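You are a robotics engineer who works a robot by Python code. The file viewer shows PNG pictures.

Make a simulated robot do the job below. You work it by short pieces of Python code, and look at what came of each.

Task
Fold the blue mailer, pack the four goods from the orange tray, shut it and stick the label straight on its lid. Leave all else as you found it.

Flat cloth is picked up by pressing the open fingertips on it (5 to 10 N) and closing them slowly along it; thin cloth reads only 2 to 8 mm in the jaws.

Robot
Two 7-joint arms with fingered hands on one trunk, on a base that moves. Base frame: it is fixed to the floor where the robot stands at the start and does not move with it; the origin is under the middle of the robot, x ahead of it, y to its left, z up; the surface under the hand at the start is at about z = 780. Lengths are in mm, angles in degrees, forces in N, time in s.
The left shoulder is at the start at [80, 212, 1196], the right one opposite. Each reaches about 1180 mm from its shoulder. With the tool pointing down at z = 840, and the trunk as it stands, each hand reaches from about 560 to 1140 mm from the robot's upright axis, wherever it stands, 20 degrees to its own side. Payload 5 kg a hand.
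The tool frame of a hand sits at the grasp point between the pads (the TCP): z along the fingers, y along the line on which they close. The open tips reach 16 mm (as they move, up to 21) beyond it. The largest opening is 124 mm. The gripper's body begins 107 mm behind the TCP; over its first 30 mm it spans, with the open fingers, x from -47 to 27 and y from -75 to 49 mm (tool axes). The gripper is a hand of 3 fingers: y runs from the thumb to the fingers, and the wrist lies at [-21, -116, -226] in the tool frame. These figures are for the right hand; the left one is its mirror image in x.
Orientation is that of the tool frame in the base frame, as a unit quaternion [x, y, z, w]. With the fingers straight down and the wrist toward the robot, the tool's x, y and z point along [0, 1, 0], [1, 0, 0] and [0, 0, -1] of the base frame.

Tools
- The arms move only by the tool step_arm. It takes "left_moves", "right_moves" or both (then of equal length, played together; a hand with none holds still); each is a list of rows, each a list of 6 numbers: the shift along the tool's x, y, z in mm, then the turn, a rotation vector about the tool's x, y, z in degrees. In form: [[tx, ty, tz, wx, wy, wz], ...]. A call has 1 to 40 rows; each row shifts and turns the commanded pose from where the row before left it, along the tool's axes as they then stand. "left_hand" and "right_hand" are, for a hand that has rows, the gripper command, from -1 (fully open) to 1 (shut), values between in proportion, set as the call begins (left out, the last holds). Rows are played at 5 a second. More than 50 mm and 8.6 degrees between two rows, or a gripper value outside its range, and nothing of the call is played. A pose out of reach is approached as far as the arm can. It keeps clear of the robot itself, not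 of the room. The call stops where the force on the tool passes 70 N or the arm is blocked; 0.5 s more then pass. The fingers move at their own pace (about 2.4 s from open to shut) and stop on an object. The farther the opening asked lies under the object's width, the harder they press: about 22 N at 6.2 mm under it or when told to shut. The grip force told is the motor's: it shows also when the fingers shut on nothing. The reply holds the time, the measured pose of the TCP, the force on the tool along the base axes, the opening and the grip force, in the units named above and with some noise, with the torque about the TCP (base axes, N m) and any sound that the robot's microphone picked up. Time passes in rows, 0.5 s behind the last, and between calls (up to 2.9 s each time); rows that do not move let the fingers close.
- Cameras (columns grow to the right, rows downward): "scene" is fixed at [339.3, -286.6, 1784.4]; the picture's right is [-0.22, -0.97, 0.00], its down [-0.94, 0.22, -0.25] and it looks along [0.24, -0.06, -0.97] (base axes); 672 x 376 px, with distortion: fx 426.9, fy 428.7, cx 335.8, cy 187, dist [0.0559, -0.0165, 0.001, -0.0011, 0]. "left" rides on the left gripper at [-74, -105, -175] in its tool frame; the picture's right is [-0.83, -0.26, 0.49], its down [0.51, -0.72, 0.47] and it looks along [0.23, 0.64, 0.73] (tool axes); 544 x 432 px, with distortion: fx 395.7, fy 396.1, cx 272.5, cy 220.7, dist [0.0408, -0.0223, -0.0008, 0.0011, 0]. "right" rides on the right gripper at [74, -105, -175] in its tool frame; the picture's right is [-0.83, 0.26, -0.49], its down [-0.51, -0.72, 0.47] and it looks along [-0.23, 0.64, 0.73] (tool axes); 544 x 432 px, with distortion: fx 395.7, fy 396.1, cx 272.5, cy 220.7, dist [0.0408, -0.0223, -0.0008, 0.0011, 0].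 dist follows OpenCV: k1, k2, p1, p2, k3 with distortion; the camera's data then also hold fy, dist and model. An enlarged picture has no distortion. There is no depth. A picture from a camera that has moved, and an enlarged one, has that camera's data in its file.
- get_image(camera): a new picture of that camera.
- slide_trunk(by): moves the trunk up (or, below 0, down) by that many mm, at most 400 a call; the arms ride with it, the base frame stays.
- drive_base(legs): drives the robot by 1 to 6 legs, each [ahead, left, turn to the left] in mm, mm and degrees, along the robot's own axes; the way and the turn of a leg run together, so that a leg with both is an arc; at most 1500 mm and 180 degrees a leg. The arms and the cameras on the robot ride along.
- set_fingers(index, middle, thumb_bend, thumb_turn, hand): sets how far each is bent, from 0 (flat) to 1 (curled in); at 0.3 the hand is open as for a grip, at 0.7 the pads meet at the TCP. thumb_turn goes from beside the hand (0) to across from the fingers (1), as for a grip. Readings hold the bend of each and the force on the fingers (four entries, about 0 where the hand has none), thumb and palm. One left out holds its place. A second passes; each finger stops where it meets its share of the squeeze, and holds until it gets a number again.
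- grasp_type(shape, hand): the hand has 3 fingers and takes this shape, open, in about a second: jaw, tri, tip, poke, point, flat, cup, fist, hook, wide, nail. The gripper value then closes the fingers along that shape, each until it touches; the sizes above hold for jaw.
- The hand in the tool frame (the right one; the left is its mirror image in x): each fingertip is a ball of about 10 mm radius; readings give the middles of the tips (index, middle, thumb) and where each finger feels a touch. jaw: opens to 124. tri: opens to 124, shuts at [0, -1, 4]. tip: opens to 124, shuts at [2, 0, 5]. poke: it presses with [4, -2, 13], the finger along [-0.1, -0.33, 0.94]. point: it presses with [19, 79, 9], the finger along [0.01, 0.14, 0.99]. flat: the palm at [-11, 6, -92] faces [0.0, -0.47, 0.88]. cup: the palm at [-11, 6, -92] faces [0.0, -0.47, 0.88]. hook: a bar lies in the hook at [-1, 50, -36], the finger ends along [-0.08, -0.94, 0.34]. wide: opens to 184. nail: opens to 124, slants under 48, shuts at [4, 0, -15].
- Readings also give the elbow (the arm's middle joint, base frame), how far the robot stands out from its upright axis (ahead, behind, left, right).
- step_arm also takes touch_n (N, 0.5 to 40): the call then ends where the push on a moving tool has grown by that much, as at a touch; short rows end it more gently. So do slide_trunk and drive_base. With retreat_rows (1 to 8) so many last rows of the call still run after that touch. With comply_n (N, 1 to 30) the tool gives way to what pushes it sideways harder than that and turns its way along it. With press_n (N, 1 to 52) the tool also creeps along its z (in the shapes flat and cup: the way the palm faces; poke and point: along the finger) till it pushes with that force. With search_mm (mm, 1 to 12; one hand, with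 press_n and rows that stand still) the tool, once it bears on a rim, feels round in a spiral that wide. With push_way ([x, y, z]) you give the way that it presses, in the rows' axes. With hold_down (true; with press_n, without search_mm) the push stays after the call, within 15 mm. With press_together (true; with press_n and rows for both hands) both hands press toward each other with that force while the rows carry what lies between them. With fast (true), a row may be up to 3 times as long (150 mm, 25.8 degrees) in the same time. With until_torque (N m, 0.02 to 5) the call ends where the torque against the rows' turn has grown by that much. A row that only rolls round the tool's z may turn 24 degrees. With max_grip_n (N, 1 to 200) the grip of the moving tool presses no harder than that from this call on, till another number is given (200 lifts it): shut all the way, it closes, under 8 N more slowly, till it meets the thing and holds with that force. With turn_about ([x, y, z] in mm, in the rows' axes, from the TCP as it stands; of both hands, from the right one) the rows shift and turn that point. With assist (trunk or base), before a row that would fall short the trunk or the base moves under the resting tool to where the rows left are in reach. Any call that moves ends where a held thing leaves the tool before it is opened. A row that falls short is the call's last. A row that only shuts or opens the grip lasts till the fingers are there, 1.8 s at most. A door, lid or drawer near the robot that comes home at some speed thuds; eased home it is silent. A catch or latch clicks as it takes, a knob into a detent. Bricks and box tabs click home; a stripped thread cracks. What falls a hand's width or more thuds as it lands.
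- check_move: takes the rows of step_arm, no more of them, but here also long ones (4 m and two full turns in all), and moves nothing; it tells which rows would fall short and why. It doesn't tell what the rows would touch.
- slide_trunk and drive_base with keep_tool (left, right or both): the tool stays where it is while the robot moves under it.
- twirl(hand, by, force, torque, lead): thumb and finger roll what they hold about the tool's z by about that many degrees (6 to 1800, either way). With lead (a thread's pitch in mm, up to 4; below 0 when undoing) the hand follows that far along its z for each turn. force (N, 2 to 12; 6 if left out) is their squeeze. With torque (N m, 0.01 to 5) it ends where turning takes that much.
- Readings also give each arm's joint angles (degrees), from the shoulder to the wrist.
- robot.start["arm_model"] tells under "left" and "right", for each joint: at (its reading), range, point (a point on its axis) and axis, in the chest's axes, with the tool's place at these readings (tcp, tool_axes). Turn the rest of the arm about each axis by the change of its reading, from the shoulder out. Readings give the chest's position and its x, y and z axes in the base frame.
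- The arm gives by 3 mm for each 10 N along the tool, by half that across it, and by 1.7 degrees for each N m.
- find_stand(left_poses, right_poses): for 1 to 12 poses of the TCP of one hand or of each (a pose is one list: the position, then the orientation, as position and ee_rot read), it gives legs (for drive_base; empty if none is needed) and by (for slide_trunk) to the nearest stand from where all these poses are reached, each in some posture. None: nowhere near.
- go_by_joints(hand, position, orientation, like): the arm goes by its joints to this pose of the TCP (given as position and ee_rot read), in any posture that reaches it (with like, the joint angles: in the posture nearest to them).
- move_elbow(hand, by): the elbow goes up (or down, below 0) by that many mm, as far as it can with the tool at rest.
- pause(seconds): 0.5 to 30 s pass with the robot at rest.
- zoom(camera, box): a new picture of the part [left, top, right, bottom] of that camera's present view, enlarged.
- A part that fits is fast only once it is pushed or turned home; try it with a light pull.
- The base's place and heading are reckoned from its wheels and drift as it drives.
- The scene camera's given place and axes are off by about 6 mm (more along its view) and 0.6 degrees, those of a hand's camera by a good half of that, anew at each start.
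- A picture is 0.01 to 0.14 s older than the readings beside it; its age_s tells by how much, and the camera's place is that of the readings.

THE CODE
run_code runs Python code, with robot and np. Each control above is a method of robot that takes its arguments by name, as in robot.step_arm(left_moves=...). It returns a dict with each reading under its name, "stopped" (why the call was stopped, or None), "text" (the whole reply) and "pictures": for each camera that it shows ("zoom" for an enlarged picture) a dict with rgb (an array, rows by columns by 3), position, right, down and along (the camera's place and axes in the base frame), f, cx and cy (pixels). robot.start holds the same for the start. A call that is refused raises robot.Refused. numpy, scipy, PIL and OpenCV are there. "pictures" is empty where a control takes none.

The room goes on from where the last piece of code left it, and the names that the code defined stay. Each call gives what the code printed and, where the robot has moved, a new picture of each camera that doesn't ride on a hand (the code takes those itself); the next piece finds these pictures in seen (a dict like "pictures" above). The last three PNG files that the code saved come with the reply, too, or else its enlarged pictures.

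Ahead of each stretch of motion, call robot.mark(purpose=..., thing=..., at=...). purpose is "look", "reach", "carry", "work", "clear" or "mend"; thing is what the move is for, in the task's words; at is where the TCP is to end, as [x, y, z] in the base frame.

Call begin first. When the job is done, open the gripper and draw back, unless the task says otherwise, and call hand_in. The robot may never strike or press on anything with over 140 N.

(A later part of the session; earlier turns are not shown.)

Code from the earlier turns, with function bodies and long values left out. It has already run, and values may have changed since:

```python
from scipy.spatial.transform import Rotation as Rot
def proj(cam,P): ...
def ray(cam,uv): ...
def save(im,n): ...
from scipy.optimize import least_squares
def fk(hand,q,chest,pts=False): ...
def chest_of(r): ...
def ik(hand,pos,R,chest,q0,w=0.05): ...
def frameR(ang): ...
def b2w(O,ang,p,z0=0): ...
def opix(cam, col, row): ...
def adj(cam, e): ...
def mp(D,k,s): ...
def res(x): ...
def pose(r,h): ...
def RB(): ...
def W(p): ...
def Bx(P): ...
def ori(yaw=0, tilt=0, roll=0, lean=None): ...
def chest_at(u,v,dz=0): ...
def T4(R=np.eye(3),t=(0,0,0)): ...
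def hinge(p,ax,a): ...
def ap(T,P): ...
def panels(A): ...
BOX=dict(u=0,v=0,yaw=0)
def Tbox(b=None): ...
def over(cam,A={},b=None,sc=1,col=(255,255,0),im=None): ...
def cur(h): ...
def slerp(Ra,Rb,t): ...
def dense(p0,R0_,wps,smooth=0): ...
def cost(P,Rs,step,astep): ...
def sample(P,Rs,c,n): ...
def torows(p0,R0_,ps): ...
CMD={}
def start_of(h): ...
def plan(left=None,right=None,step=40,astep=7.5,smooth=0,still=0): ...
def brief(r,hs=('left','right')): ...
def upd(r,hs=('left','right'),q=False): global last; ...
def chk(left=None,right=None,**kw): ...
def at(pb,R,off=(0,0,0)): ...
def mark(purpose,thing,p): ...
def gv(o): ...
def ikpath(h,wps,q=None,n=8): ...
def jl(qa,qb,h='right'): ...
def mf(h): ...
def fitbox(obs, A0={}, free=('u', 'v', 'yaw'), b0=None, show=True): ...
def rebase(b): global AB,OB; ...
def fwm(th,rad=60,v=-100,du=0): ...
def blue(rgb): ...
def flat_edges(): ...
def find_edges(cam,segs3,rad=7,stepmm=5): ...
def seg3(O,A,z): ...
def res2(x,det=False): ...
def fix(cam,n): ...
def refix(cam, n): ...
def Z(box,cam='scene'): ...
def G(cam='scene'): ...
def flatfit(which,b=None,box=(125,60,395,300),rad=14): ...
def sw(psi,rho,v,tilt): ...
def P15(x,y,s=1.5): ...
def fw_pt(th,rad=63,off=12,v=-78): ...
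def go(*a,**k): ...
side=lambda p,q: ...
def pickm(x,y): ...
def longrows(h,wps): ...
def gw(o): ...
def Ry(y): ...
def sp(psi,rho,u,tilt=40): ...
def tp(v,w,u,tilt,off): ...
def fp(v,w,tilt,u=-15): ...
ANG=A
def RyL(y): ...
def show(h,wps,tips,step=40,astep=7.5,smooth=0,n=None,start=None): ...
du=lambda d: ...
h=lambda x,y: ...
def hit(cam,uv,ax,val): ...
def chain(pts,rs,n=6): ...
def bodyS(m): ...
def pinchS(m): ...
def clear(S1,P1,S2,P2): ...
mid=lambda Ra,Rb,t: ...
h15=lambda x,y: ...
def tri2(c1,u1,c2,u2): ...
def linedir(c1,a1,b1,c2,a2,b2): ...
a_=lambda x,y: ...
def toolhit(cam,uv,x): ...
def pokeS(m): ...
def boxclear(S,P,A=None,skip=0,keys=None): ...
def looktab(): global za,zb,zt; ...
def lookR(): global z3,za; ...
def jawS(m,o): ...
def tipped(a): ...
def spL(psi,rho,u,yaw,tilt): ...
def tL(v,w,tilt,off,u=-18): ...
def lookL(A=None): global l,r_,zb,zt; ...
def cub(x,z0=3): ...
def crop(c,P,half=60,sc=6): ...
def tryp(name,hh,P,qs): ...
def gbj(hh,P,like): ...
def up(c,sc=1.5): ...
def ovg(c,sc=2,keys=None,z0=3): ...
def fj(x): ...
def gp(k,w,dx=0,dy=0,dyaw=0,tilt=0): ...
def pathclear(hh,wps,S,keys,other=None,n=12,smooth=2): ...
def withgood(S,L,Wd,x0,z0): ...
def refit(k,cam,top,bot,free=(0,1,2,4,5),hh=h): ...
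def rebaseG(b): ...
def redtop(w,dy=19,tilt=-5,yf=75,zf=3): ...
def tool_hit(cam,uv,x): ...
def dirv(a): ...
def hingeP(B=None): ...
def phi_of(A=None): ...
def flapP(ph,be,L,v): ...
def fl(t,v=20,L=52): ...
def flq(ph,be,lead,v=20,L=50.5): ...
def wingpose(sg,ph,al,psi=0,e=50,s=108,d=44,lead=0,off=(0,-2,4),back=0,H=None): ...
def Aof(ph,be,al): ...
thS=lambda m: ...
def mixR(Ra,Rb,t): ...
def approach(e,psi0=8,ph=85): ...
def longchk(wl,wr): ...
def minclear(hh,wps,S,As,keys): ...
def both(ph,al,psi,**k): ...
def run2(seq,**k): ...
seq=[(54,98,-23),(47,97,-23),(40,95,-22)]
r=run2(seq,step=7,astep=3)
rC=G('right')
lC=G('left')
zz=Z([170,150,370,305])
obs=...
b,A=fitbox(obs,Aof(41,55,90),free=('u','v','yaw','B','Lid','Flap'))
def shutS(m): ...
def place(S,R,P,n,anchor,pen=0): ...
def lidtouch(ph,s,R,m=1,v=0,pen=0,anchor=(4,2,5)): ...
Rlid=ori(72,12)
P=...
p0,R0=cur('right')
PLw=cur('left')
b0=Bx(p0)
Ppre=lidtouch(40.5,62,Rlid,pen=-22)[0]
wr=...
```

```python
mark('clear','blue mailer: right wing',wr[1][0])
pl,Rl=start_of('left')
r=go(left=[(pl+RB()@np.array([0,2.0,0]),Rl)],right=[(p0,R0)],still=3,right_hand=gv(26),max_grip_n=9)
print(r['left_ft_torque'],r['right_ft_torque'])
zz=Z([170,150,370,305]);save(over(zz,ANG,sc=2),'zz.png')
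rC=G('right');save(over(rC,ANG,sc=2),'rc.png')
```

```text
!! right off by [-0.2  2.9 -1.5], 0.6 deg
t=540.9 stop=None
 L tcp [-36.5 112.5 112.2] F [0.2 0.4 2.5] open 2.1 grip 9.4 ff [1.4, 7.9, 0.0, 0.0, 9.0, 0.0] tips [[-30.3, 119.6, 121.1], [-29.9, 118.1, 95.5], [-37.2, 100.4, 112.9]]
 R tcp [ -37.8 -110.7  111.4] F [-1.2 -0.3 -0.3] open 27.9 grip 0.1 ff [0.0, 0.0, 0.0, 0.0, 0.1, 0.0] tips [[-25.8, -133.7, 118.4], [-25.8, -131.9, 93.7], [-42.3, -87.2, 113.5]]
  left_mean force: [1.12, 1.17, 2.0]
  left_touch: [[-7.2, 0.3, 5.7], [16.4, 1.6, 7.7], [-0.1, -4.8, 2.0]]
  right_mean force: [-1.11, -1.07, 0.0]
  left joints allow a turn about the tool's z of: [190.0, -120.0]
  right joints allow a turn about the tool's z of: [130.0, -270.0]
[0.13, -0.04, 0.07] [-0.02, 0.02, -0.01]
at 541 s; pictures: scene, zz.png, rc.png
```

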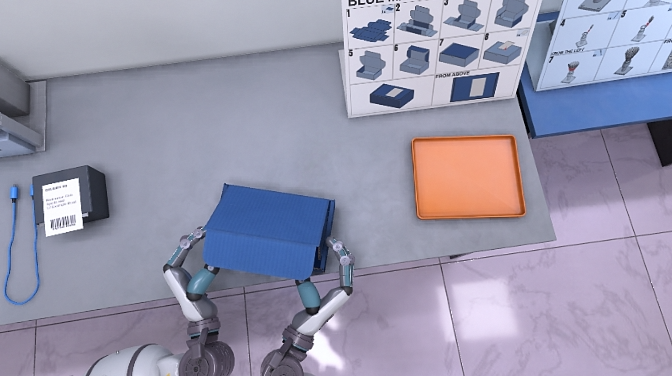

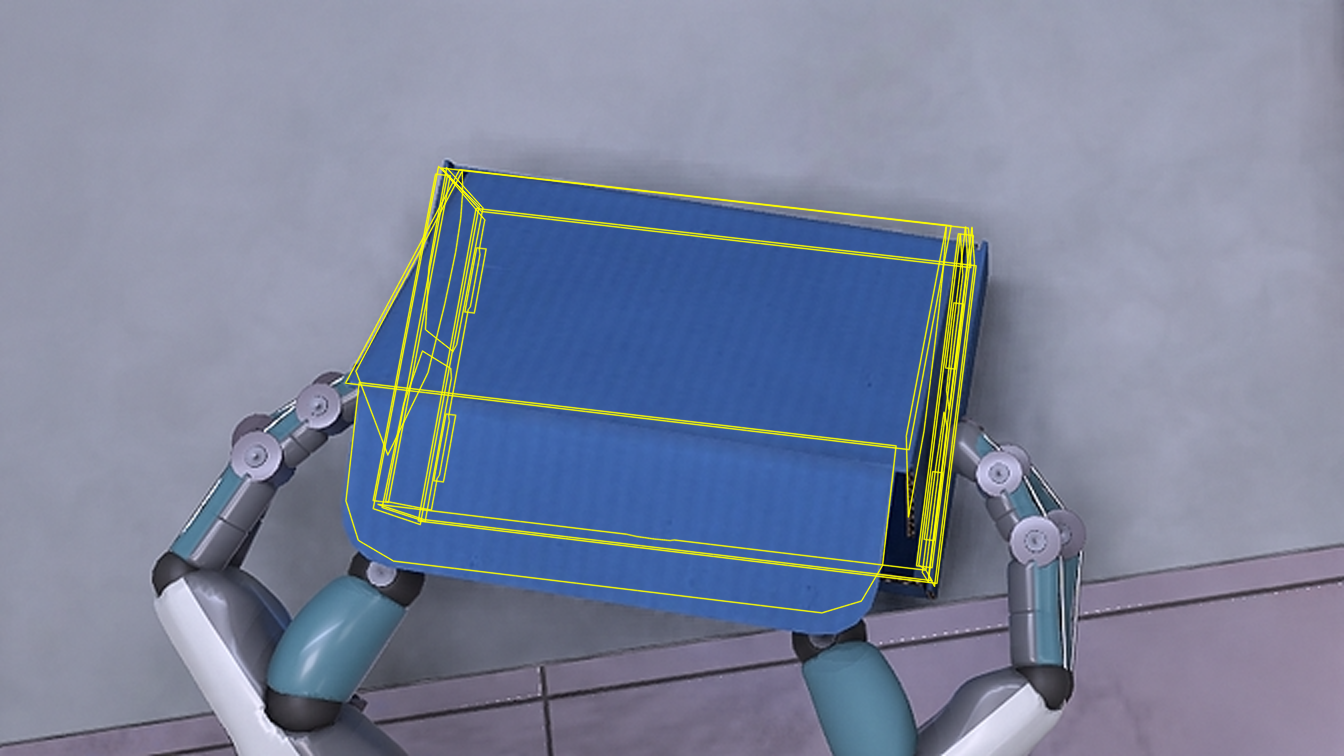

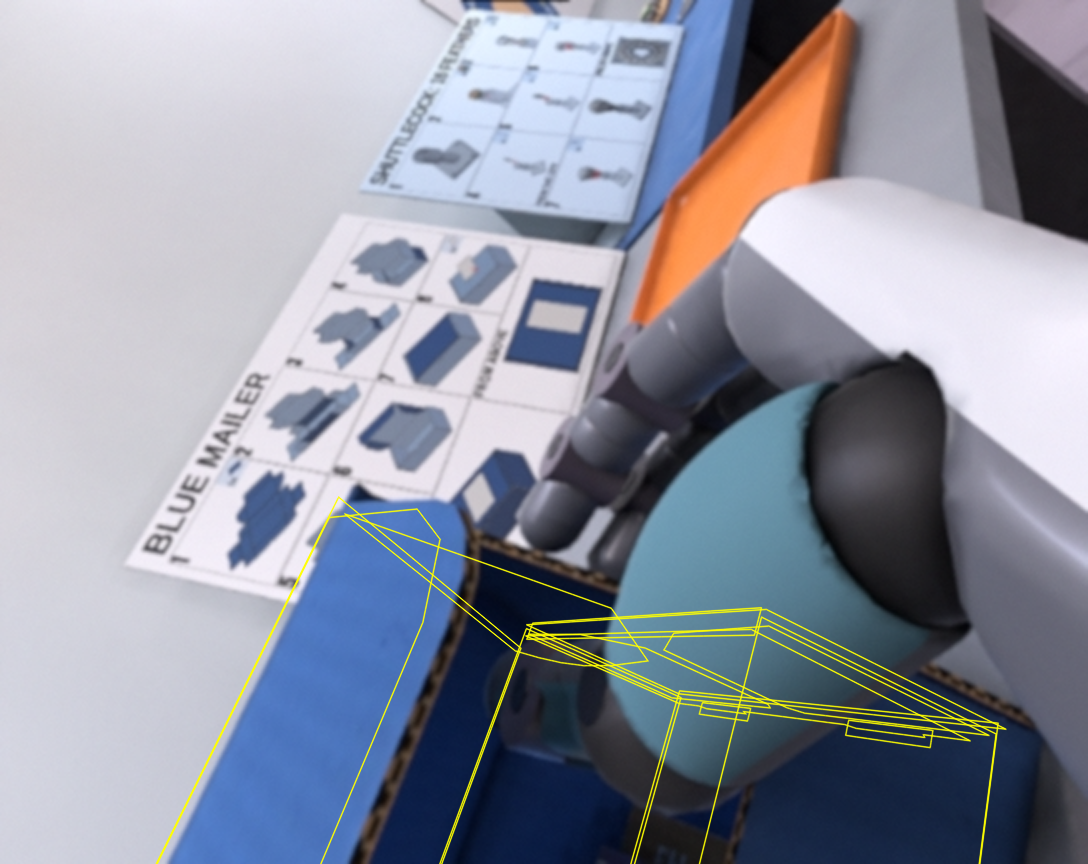

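```python
obs=[(zz,h(447,160),'SL',(78,199.5,0)),(zz,h(988,243),'SR',(78,-199.5,0)),(zz,h(936,588),'SR',(-78,-199.5,0)),(zz,h(468,170),'Lid',(152.2,113,0)),(zz,h(958,244),'Lid',(152.2,-113,0)),
(zz,h(348,381),'Lid',(302.6,113,0)),(zz,h(911,470),'Lid',(302.6,-113,0)),(rC,h(356,485),'Lid',(302.6,-113,0))]
b,A=fitbox(obs,ANG,free=('u','v','yaw','Lid'));print(phi_of(A));b['u']-=1
rebaseG(b);ANG['Lid']=A['Lid']
CMD.pop('right',None);p0,R0=cur('right');PLw=cur('left');b0=Bx(p0);Rlid=ori(72,12);print(b0)
Ppre=lidtouch(phi_of(),62,Rlid,pen=-20)[0]
wr=[(W(b0+[-46,-6,4]),R0),(W([-90,-158,128]),mid(R0,Rlid,.12)),(W([-72,-182,185]),mid(R0,Rlid,.45)),(W([-5,-120,208]),mid(R0,Rlid,.8))]
wr2=[(W([42,-35,174]),Rlid),Ppre]
print(minclear('right',wr+wr2,jawS(1,26),[ANG],['Lid','Flap','WR','F','aR']));chk(right=wr+wr2,smooth=2)
mark('reach','blue mailer: top of the lid',lidtouch(phi_of(),62,Rlid)[0][0])
r=go(right=wr,smooth=2,step=24,astep=8,q=True)
r=go(right=wr2,smooth=2,step=22,astep=8,right_hand=1.0,max_grip_n=200);print(brief(r,('left',)))
zz=Z([170,150,370,305]);save(over(zz,ANG,sc=2),'zz.png')
rC=G('right');save(over(rC,ANG,sc=2),'rc.png');lC=G('left');save(over(lC,ANG,sc=2),'lc.png')
```

```text
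{'u': -3.0, 'v': -3.0, 'yaw': -1.9, 'Lid': 52.4} res mm [-0.3  2.2 -0.9  0.4 -1.9  1.7  1.5 -2.   1.5 -2.9  1.   1.4 -0.1 -0.3 -1.3  0.5]
39.144620127350144
box at [ 518.4 -172.5] -21.345978704121865
[ -30.32 -108.69  111.45]
[(8, 'WR'), (22, 'Flap'), (26, 'Flap'), (34, 'Flap'), (34, 'Flap'), (35, 'Flap'), (37, 'Flap'), (40, 'Flap'), (45, 'Flap'), (50, 'Flap'), (56, 'Flap'), (51, 'Flap'), (45, 'Lid'), (40, 'Flap'), (31, 'Lid'), (25, 'Lid'), (22, 'Lid'), (22, 'Lid'), (21, 'Lid'), (22, 'Lid'), (25, 'Lid'), (28, 'Lid'), (28, 'Lid'), (14, 'Lid')]
every row is in reach
right fingertips at the last pose, as now bent (base frame): [[576.0, -171.0, 927.0], [595.0, -187.0, 926.0], [552.0, -214.0, 918.0]]
t=547.6 stop=None
 R tcp [ 53.2  -3.9 145.1] F [ 0.7 -0.4  0.2] open 0.0 grip 8.7 ff [0.1, 0.0, 0.0, 0.0, 0.0, 0.1] tips [[46.7, 7.4, 142.2], [70.4, -2.4, 142.0], [51.2, -10.6, 139.1]]
  left_touch: [[-8.0, -0.4, 6.2], [15.7, 1.2, 5.7], [-0.9, -4.4, 0.6]]
  right joints allow a turn about the tool's z of: [20.0, -330.0]
t=547.6 stop=None
 L tcp [-36.3 114.1 112.5] F [0.9 0.2 1.4] open 2.6 grip 9.2 ff [1.1, 7.9, 0.1, 0.0, 8.9, 0.0] tips [[-30.4, 121.4, 121.3], [-29.9, 119.9, 95.8], [-36.7, 102.0, 113.2]]
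  left_touch: [[-8.0, -0.4, 6.2], [15.7, 1.2, 5.7], [-0.9, -4.4, 0.6]]
  right joints allow a turn about the tool's z of: [20.0, -330.0]
at 548 s; pictures: scene, zz.png, rc.png, lc.png
```

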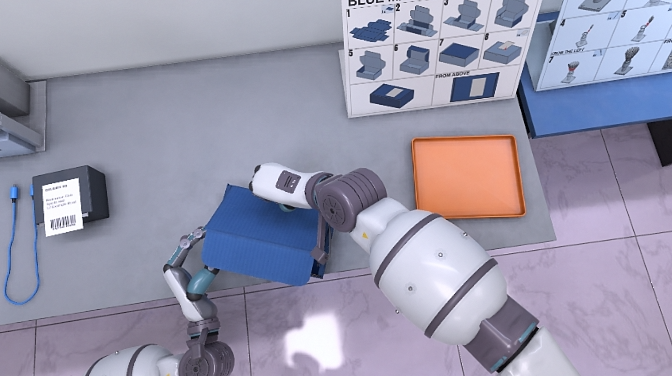

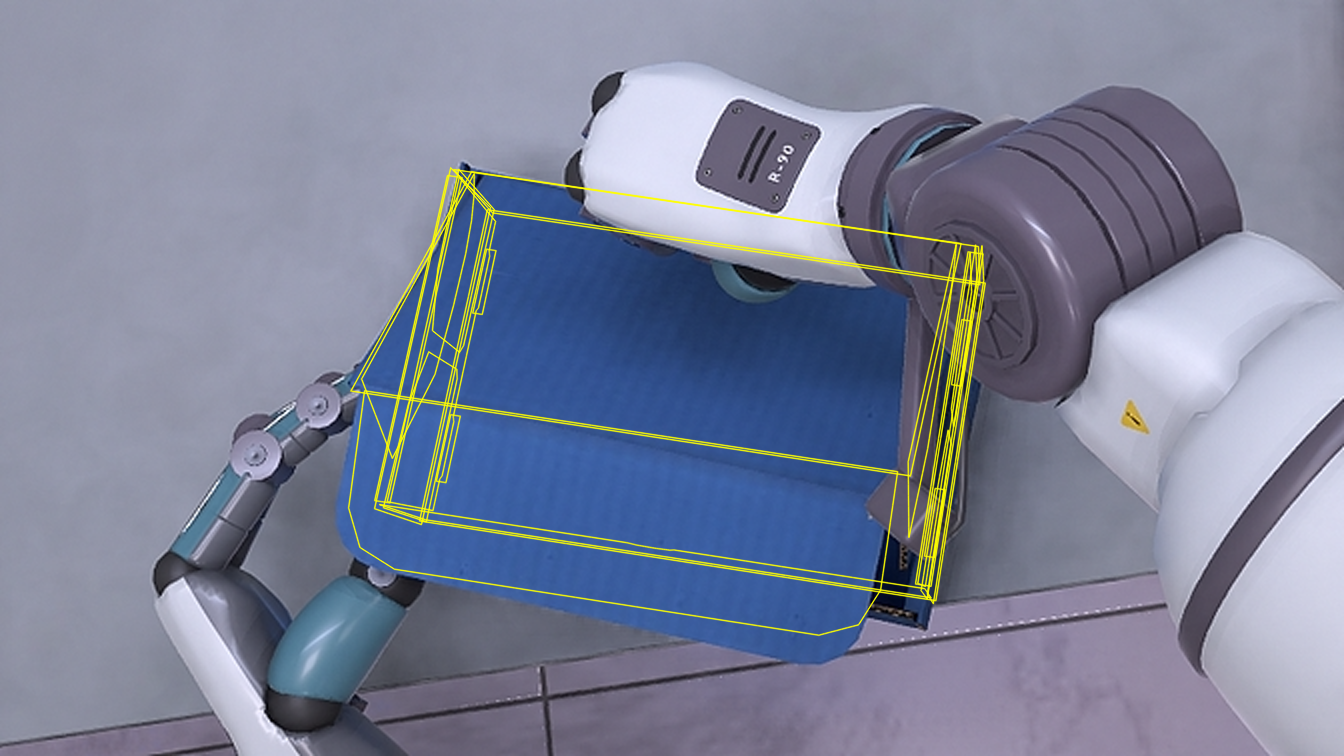

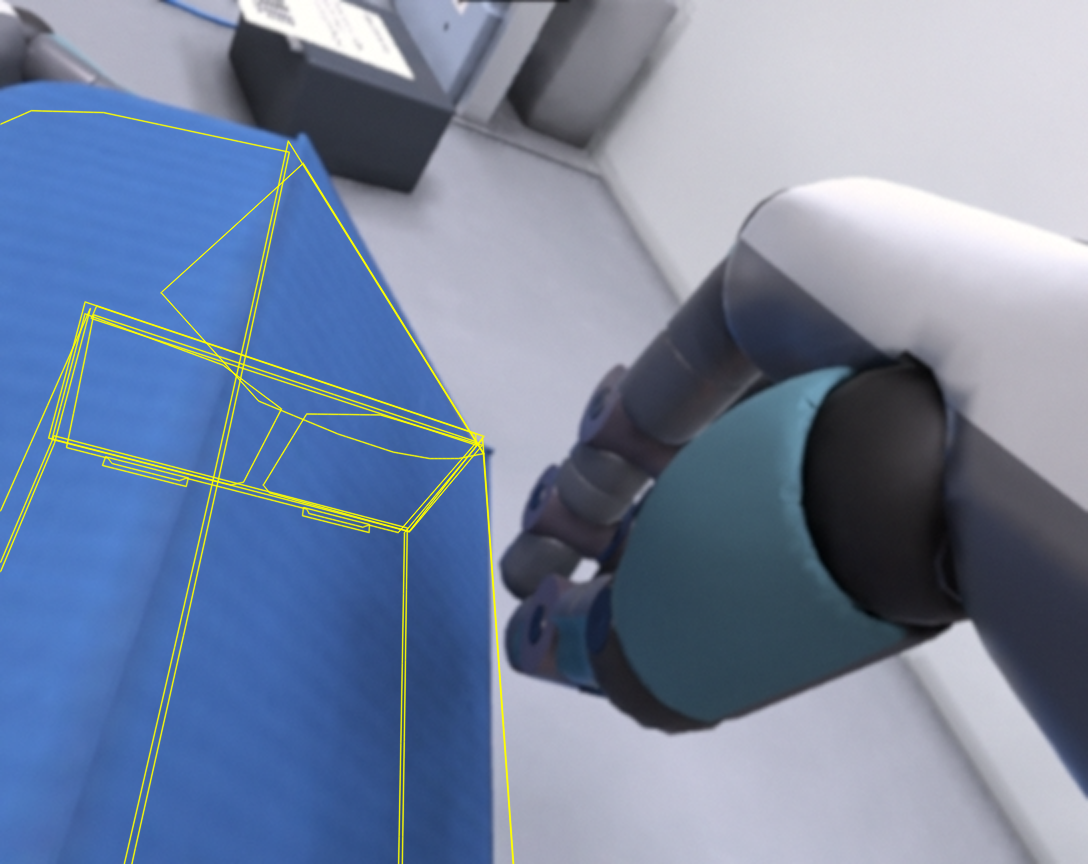

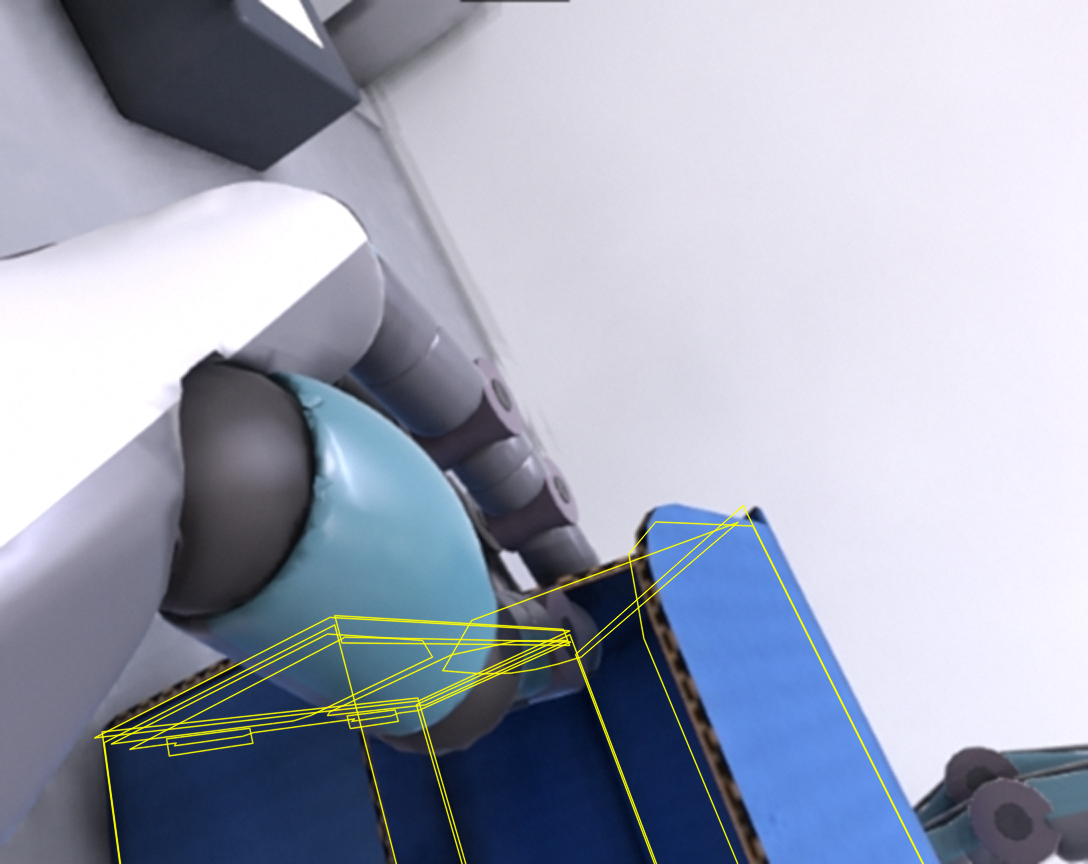

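```python
def fitbox2(pts,lines,A0,free,b0=None,prior={}):
    b0=dict(b0 or BOX);A0=dict(A0)
    def un(x):
        b=dict(b0);A=dict(A0)
        for k,v in zip(free,x):
            if k in('u','v','w','yaw'): b[k]=v
            else: A[k]=v
        return b,A
    def f(x):
        b,A=un(x);T=Tbox(b);Pn=panels(A);r=[]
        for cam,uv,k,p in pts:
            P=ap(T@Pn[k][0],list(p));d=np.linalg.norm(P-cam['position']);r+=list((proj(cam,P)-uv)*d/cam['f']*(.6 if d>600 else 1))
        for cam,uv,k,p,q in lines:
            P=ap(T@Pn[k][0],list(p));Q=ap(T@Pn[k][0],list(q));dr=ray(cam,np.array(uv,float));n=np.cross(Q-P,dr);n/=np.linalg.norm(n)
            r.append((P-cam['position'])@n*(.6 if np.linalg.norm(P-cam['position'])>600 else 1))
        for k,(m,wt) in prior.items(): r.append((x[free.index(k)]-m)*wt)
        return np.array(r)
    s=least_squares(f,[b0.get(k,0) if k in('u','v','w','yaw') else A0.get(k,0) for k in free]);b,A=un(s.x)
    print({k:round(float(v),1) for k,v in zip(free,s.x)},'phi',round(phi_of(A),1),'res',s.fun.round(1));return b,A
hl=('Lid',(152.2,113,0),(152.2,-113,0));fe=('Flap',(371.5,86,1.2),(371.5,-86,1.2));ft=('F',(-151.8,121,1.2),(-151.8,-121,1.2));lf=('Lid',(302.6,113,0),(302.6,-113,0))
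pts=[(zz,h(463,163),'SL',(78,199.5,0)),(zz,h(931,621),'SR',(-78,-199.5,0)),(zz,h(354,384),'Lid',(302.6,113,0)),(rC,h(303,133),'Lid',(302.6,113,0)),(rC,h(493,451),'B',(152.2,121,0)),(lC,h(758,507),'Lid',(302.6,113,0))]
lines=[(rC,h(491,860))+hl,(zz,h(560,186))+hl,(zz,h(450,588))+fe,(zz,h(780,658))+fe,(lC,h(695,735))+fe,(lC,h(748,855))+fe,(lC,h(935,860))+lf,(zz,h(880,609))+ft,(lC,h(385,850))+ft]
b,A=fitbox2(pts,lines,ANG,['u','v','w','yaw','Lid','Flap','B'],prior={'B':(88.5,.5),'w':(0,.5)})
save(over(zz,A,b,sc=2),'zz.png');save(over(rC,A,b,sc=2),'rc.png')
```

```text
{'u': -5.1, 'v': -3.3, 'w': 0.8, 'yaw': -3.4, 'Lid': 51.0, 'Flap': 55.4, 'B': 89.5} phi 39.6 res [ 0.2  0.4 -2.   0.3 -0.4  0.  -1.3  1.3 -1.6  0.8  0.2 -0.4  0.9  0.3  1.1  0.6  0.4 -0.1  0.7 -0.2  1.1  0.5  0.4]
at 548 s; pictures: zz.png, rc.png
```

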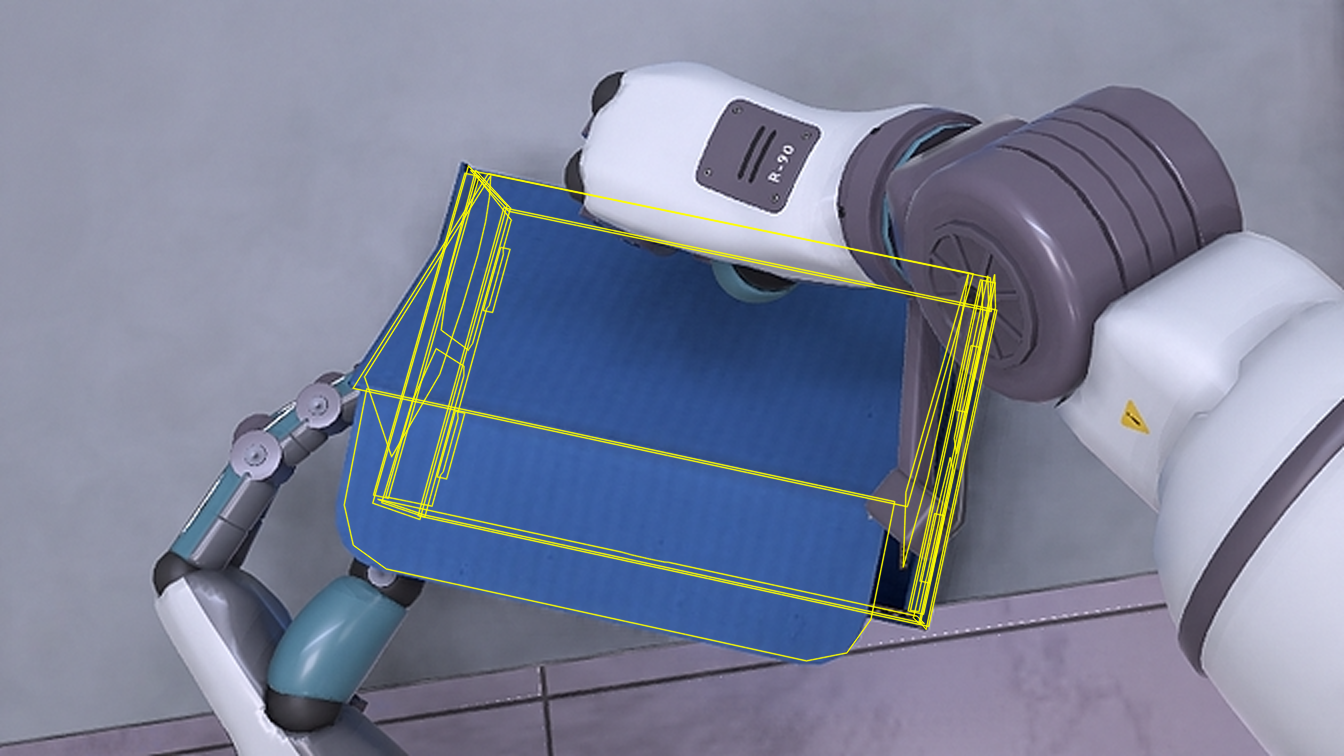

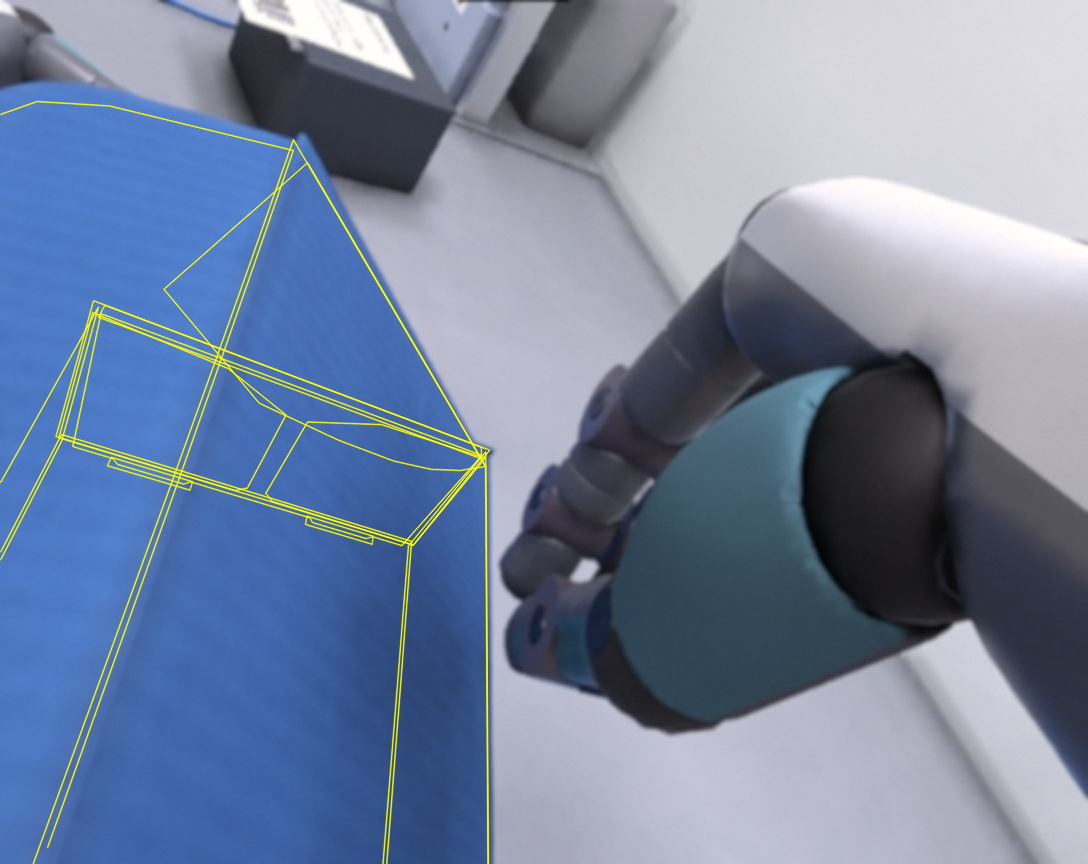

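```python
rebaseG({'u':-5.1,'v':-3.3,'yaw':-3.4});ANG.update(B=89.5,Lid=50.7,Flap=55.4);Rlid=ori(74,12);ph=phi_of();print(ph)
CMD.pop('right',None)
wr=[lidtouch(ph,80,Rlid,pen=-9)[0],lidtouch(ph,80,Rlid,pen=1.5)[0]]
r=go(right=wr,smooth=1,step=5,still=2);print(brief(r,('left',)))
zz=Z([170,150,370,305]);save(over(zz,ANG,sc=2),'zz.png')
rC=G('right');save(over(rC,ANG,sc=2),'rc.png')
```

```text
box at [ 512.45 -173.72] -24.745978704121864
39.8
t=549.9 stop=None
 R tcp [ 25.6  -5.8 140.6] F [ 0.7 -0.6  0.2] open 0.0 grip 22.2 ff [0.0, 0.0, 0.0, 0.0, 0.0, 0.0] tips [[20.0, 4.9, 137.6], [40.3, -5.8, 137.8], [26.5, -8.9, 137.7]]
  left_mean force: [0.12, 0.15, 1.67]
  left_touch: [[-8.1, -0.7, 5.8], [16.1, 0.5, 5.7], [0.1, -4.2, 1.0]]
  right_mean force: [0.21, -0.19, 0.8]
  right joints allow a turn about the tool's z of: [20.0, -340.0]
t=549.9 stop=None
 L tcp [-38.1 115.3 112.4] F [-0.7  0.   1.8] open 2.6 grip 8.8 ff [1.0, 7.7, 0.1, 0.1, 8.9, 0.0] tips [[-32.6, 122.9, 121.2], [-32.1, 121.4, 95.7], [-37.7, 103.1, 113.1]]
  left_mean force: [0.12, 0.15, 1.67]
  left_touch: [[-8.1, -0.7, 5.8], [16.1, 0.5, 5.7], [0.1, -4.2, 1.0]]
  right_mean force: [0.21, -0.19, 0.8]
  right joints allow a turn about the tool's z of: [20.0, -340.0]
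at 550 s; pictures: scene, zz.png, rc.png
```

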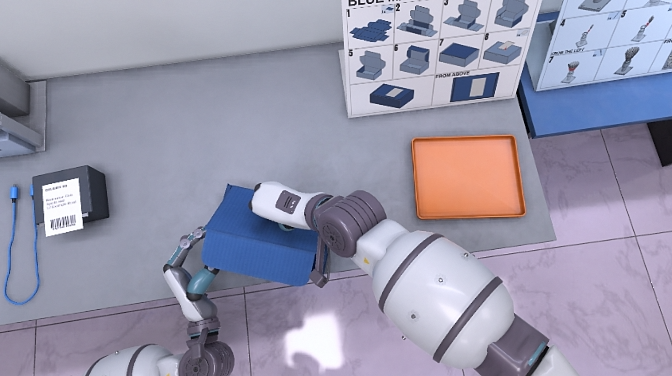

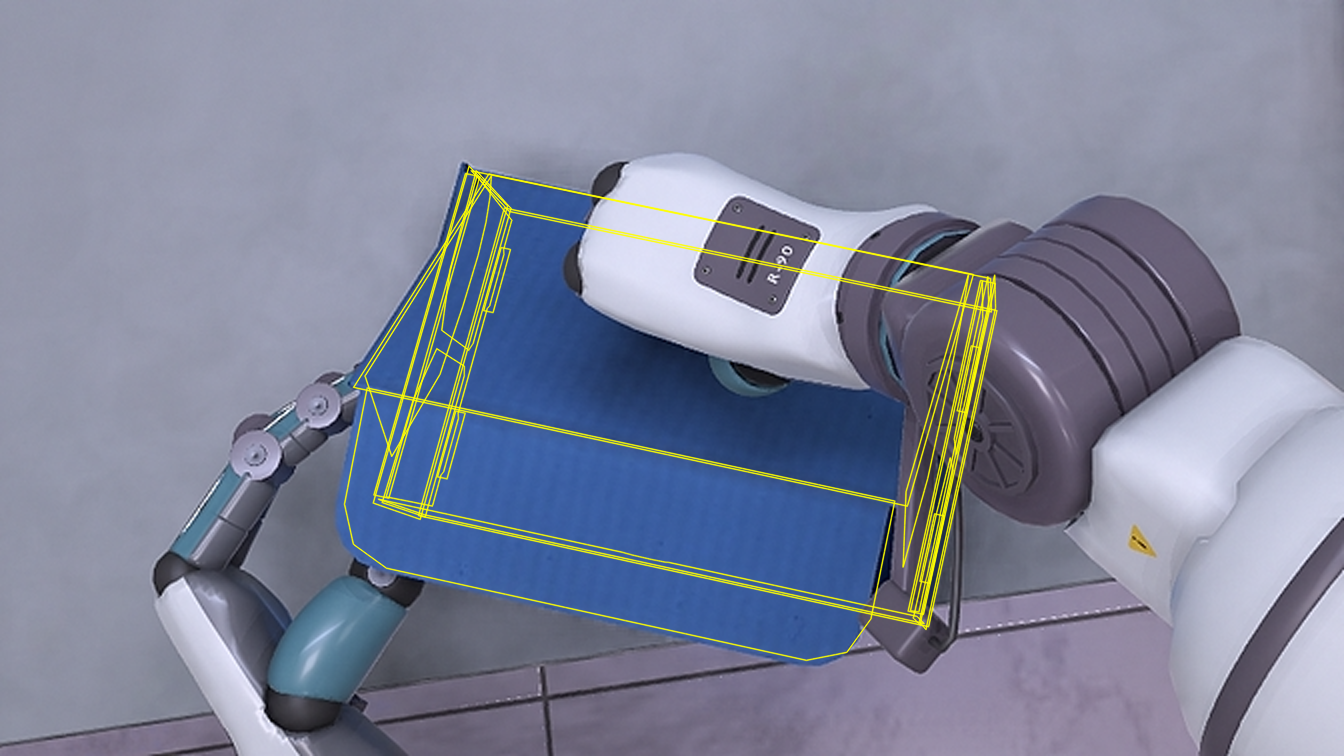

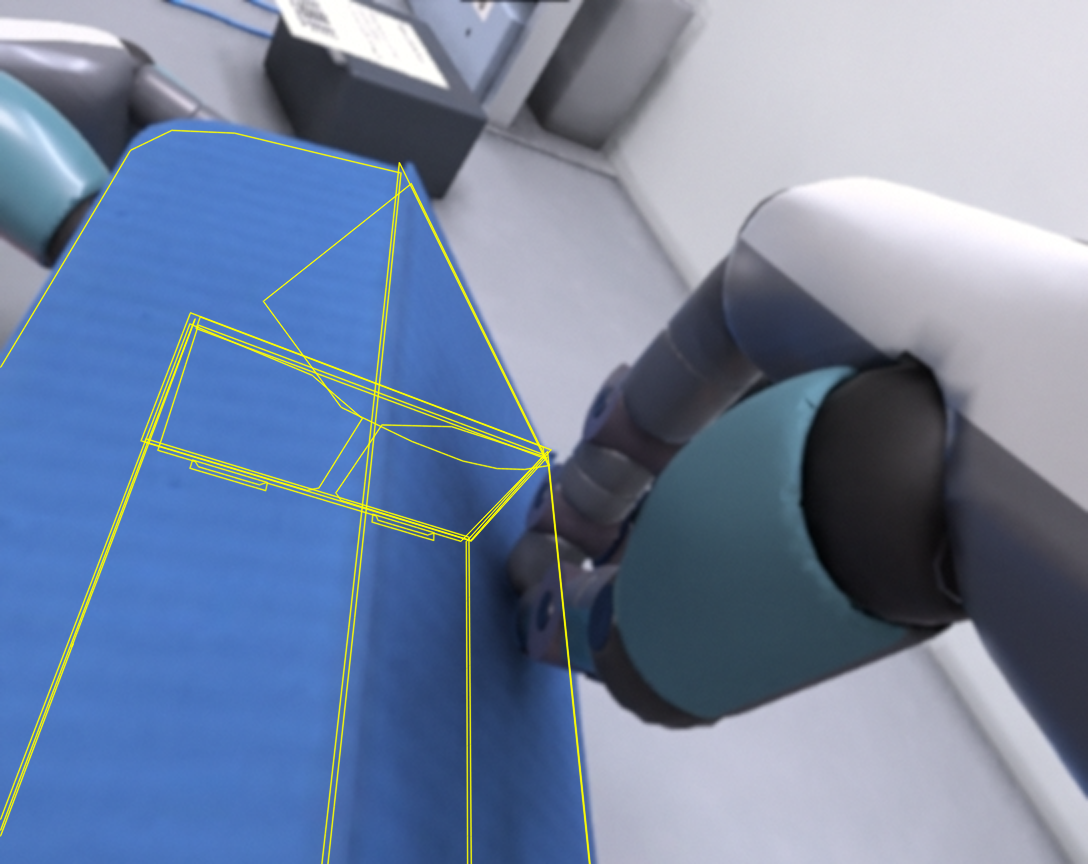

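```python
mark('clear','blue mailer: left wing',W([-90,160,128]))
pl,Rl=cur('left');CMD.pop('left',None)
r=go(left=[(pl,Rl)],still=3,left_hand=0.7);print(brief(r,('right',)))
def flaptouch(ph,be,tilt,L,v=0,pen=0,yaw=0):
    n=dirv(ph-be+90);return place(shutS(-1),ori(yaw,tilt),flapP(ph,be,L,v)+1.25*n,n,(4,5,12),pen)
fs=[(40,55,25,44),(39,75,38,42),(37,95,50,40),(34,112,60,38),(26,112,62,38),(19,112,68,38)]
for x in fs:
    P,i=flaptouch(*x);PR=lidtouch(x[0],80,Rlid)[0]
    print(x,Bx(P[0]).round(0),i,'hands',clear(thS(-1),P,thS(1),PR)[0],boxclear(thS(-1),P,Aof(x[0],x[1],88),keys=['F']),'tip',flapP(x[0],x[1],69,0).round(0))
zz=Z([170,150,370,305]);save(over(zz,ANG,sc=2),'zz.png')
rC=G('right');save(over(rC,ANG,sc=2),'rc.png')
```

```text
t=551.9 stop=None
 L tcp [-38.1 115.3 112.1] F [0.1 0.4 0.7] open 27.5 grip 0.0 ff [0.1, 0.0, 0.0, 0.1, 0.0, 0.0] tips [[-28.2, 137.0, 119.9], [-27.5, 136.5, 94.6], [-40.6, 90.2, 113.9]]
  left_mean force: [-0.12, 0.51, 0.48]
  right_mean force: [0.62, -0.47, 0.88]
  left joints allow a turn about the tool's z of: [190.0, -120.0]
t=551.9 stop=None
 R tcp [ 25.7  -5.5 140.8] F [1.2 0.2 1.7] open 0.0 grip 22.0 ff [0.0, 0.0, 0.0, 0.0, 0.0, 0.0] tips [[20.6, 5.0, 138.6], [40.4, -5.5, 138.0], [25.0, -7.6, 138.5]]
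  left_mean force: [-0.12, 0.51, 0.48]
  right_mean force: [0.62, -0.47, 0.88]
  left joints allow a turn about the tool's z of: [190.0, -120.0]
(40, 55, 25, 44) [-92.  -4. 177.] 5 hands 53.8 {'F': (86, 36)} tip [-105.    0.  156.]
(39, 75, 38, 42) [-88.  -4. 158.] 4 hands 63.7 {'F': (64, 36)} tip [-96.   0. 131.]
(37, 95, 50, 40) [-81.  -4. 140.] 4 hands 62.6 {'F': (44, 36)} tip [-80.   0. 109.]
(34, 112, 60, 38) [-74.  -4. 127.] 4 hands 58.6 {'F': (27, 38)} tip [-62.   0.  94.]
(26, 112, 62, 38) [-79.  -4. 107.] 4 hands 59.6 {'F': (10, 36)} tip [-63.   0.  74.]
(19, 112, 68, 38) [-82.  -4.  87.] 4 hands 60.9 {'F': (-2, 36)} tip [-61.   0.  57.]
at 552 s; pictures: scene, zz.png, rc.png
```

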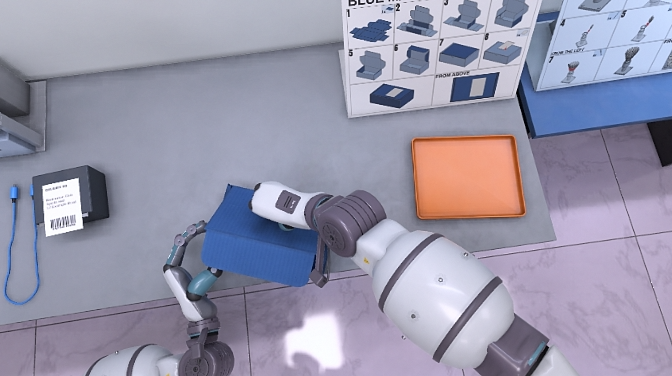

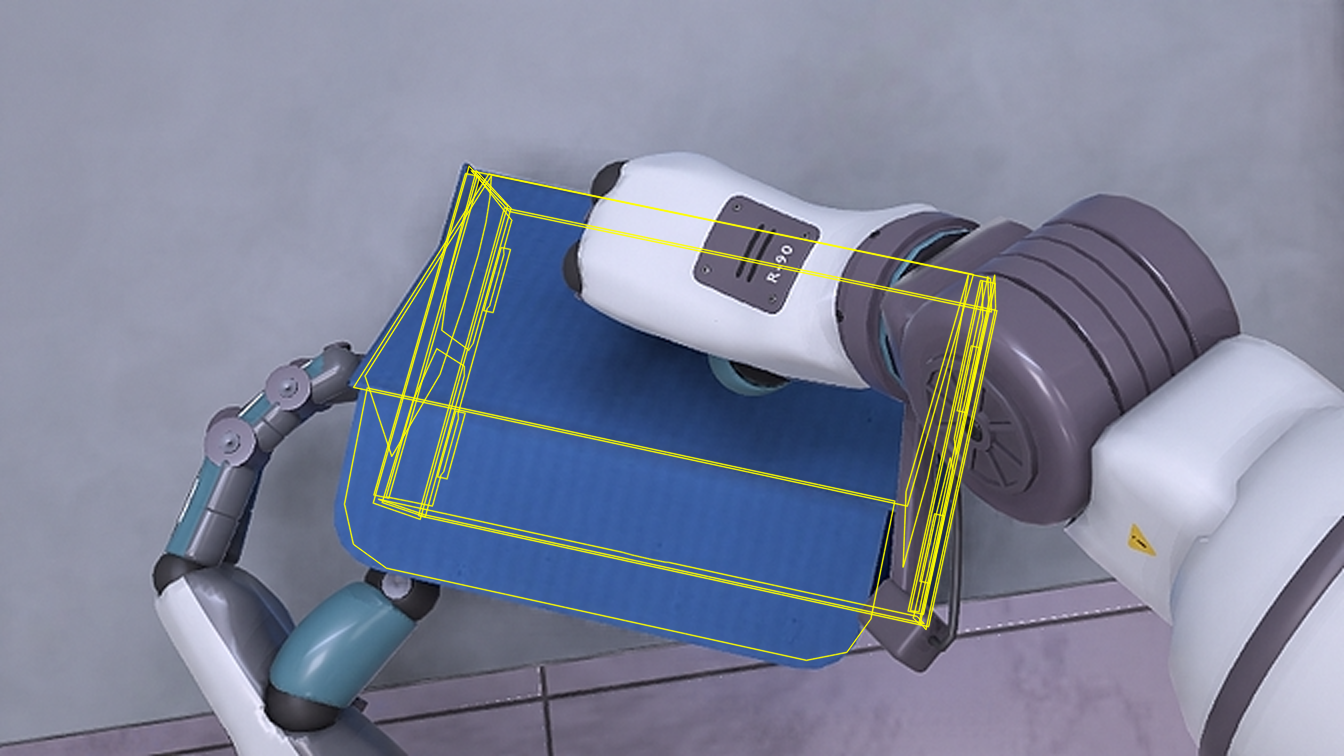

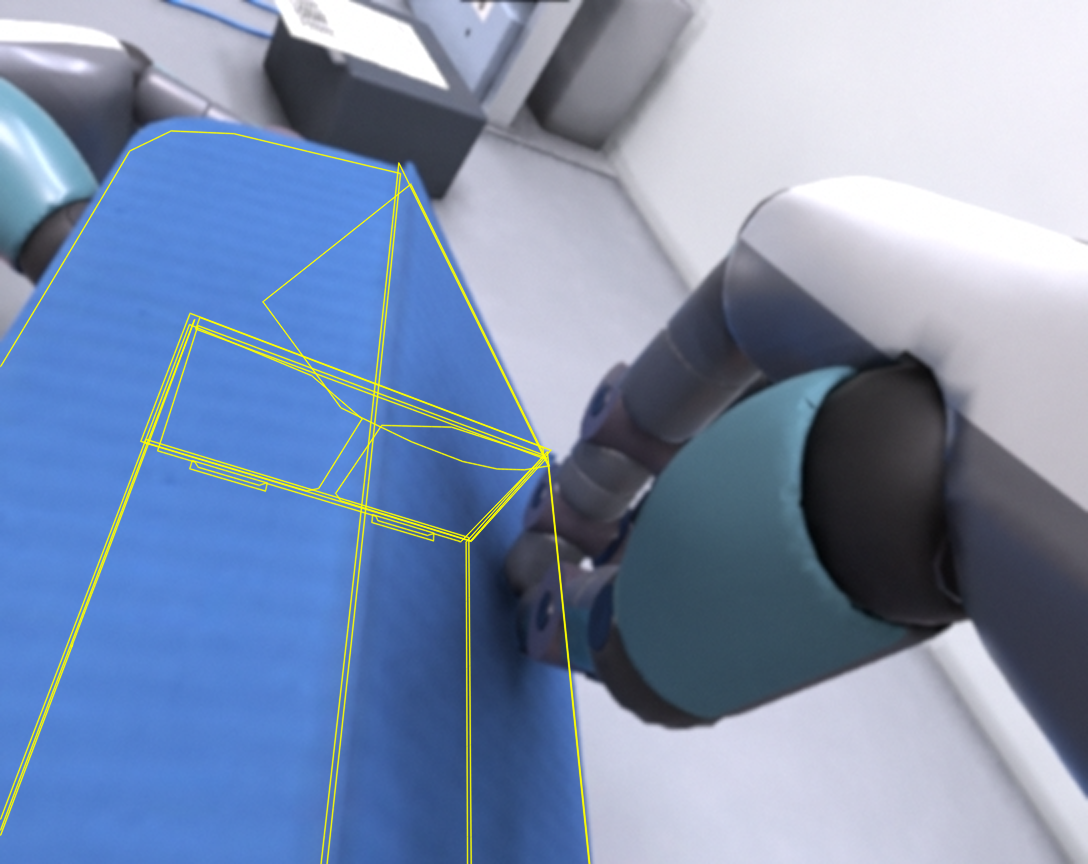

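```python
CMD.pop('left',None);pl,Rl=cur('left');b0=Bx(pl);PR=cur('right')
Pp=flaptouch(40,55,27,42,pen=-16)[0];Rf=Pp[1]
wl=[(W(b0+[-46,5,4]),Rl),(W([-104,156,130]),mid(Rl,Rf,.15)),(W([-122,150,190]),mid(Rl,Rf,.55))]
wl2=[(W([-112,70,208]),mid(Rl,Rf,.9)),Pp]
pathclear('left',wl+wl2,jawS(-1,26),['Lid','Flap','WL','F','aL'],(thS(1),PR),18)
full=wl+wl2+[flaptouch(*x)[0] for x in fs]
print(robot.check_move(left_moves=torows(pl,Rl,full))['text'])
mark('reach','blue mailer: lid flap',flaptouch(40,55,27,42)[0][0])
r=go(left=wl,smooth=2,step=24,astep=8,q=True)
r=go(left=wl2,smooth=2,step=22,astep=8,left_hand=1.0);print(brief(r,('right',)),r['left_joint angles'])
zz=Z([170,150,370,305]);save(over(zz,ANG,sc=2),'zz.png')
rC=G('right');save(over(rC,ANG,sc=2),'rc.png');lC=G('left');save(over(lC,ANG,sc=2),'lc.png')
```

```text
[-72. 119. 115.] 109.5 {'WL': (14, 36), 'aL': (15, 18), 'F': (20, 18)}
[-90. 130. 120.] 128.6 {'Flap': (23, 38), 'WL': (27, 36), 'aL': (28, 18)}
[-98. 145. 126.] 143.8 {'Flap': (26, 37), 'WL': (37, 36), 'F': (42, 36)}
[-105.  156.  132.] 156.0 {'Flap': (32, 36), 'WL': (49, 36), 'F': (51, 36)}
[-108.  155.  142.] 157.7 {'Flap': (29, 36), 'WL': (55, 36), 'F': (59, 36)}
[-110.  154.  151.] 159.6 {'Flap': (28, 36), 'WL': (61, 36), 'F': (68, 36)}
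[-113.  153.  161.] 161.6 {'Flap': (28, 36), 'Lid': (67, 0), 'WL': (68, 36)}
[-116.  152.  170.] 159.9 {'Flap': (31, 36), 'Lid': (68, 0), 'WL': (72, 0)}
[-119.  151.  179.] 158.7 {'Flap': (35, 36), 'Lid': (69, 0), 'WL': (75, 0)}
[-122.  150.  189.] 158.0 {'Flap': (41, 36), 'Lid': (72, 0), 'WL': (78, 0)}
[-120.  138.  193.] 147.1 {'Flap': (37, 36), 'Lid': (65, 0), 'WL': (72, 0)}
[-119.  124.  196.] 135.0 {'Flap': (33, 36), 'Lid': (60, 0), 'WL': (66, 0)}
[-117.  109.  199.] 124.0 {'Flap': (31, 36), 'Lid': (58, 0), 'WL': (65, 0)}
[-115.   95.  202.] 113.8 {'Flap': (31, 36), 'Lid': (56, 18), 'WL': (62, 18)}
[-113.   81.  206.] 104.6 {'Flap': (33, 36), 'Lid': (55, 18), 'WL': (63, 18)}
[-110.   62.  206.] 92.2 {'Flap': (33, 36), 'Lid': (53, 18), 'WL': (67, 18)}
[-102.   29.  200.] 74.3 {'Flap': (24, 36), 'Lid': (43, 18), 'WL': (78, 18)}
[-94.  -4. 193.] 56.9 {'Flap': (15, 36), 'Lid': (32, 0), 'F': (98, 36)}
left hand would fall short: row 3, 4, 5 (row 3: joint 4 at its end (1 is at the shoulder); short by 20.0 mm and 13.0 degrees; another posture of the arm reaches the last pose; with assist the robot looks for a place from which the rows are in reach)
left fingertips at the last pose, as now bent (base frame): [[445.0, -156.0, 887.0], [455.0, -133.0, 889.0], [432.0, -140.0, 843.0]]
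  !! left off by [  7.2   2.2 -19.6], 12.8 deg
  !! left off by [-19.7 153.4 -21.7], 57.6 deg
t=554.9 stop=None
 L tcp [-114.2  149.4  171.5] F [ 0.4 -0.1 -1. ] open 15.0 grip 0.1 ff [0.1, 0.0, 0.1, 0.0, 0.1, 0.0] tips [[-98.6, 154.4, 183.4], [-102.8, 170.3, 163.9], [-121.1, 135.4, 162.8]]
  left hand out of reach, approached as far as the arm can: row 1 (row 1: joint 4 at its end (1 is at the shoulder); short by 12.0 mm and 6.0 degrees)
  left joints allow a turn about the tool's z of: [110.0, 0.0]
t=554.9 stop=None
 R tcp [ 25.6  -5.6 140.7] F [ 0.8 -0.8  0.5] open 0.0 grip 21.9 ff [0.0, 0.0, 0.1, 0.0, 0.0, 0.0] tips [[20.5, 5.0, 138.5], [40.3, -5.6, 137.9], [24.9, -7.6, 138.4]]
  left hand out of reach, approached as far as the arm can: row 1 (row 1: joint 4 at its end (1 is at the shoulder); short by 12.0 mm and 6.0 degrees)
  left joints allow a turn about the tool's z of: [110.0, 0.0] [53.0, 51.4, -55.6, 143.9, -32.0, -80.6, 126.3]
at 555 s; pictures: scene, zz.png, rc.png, lc.png
```

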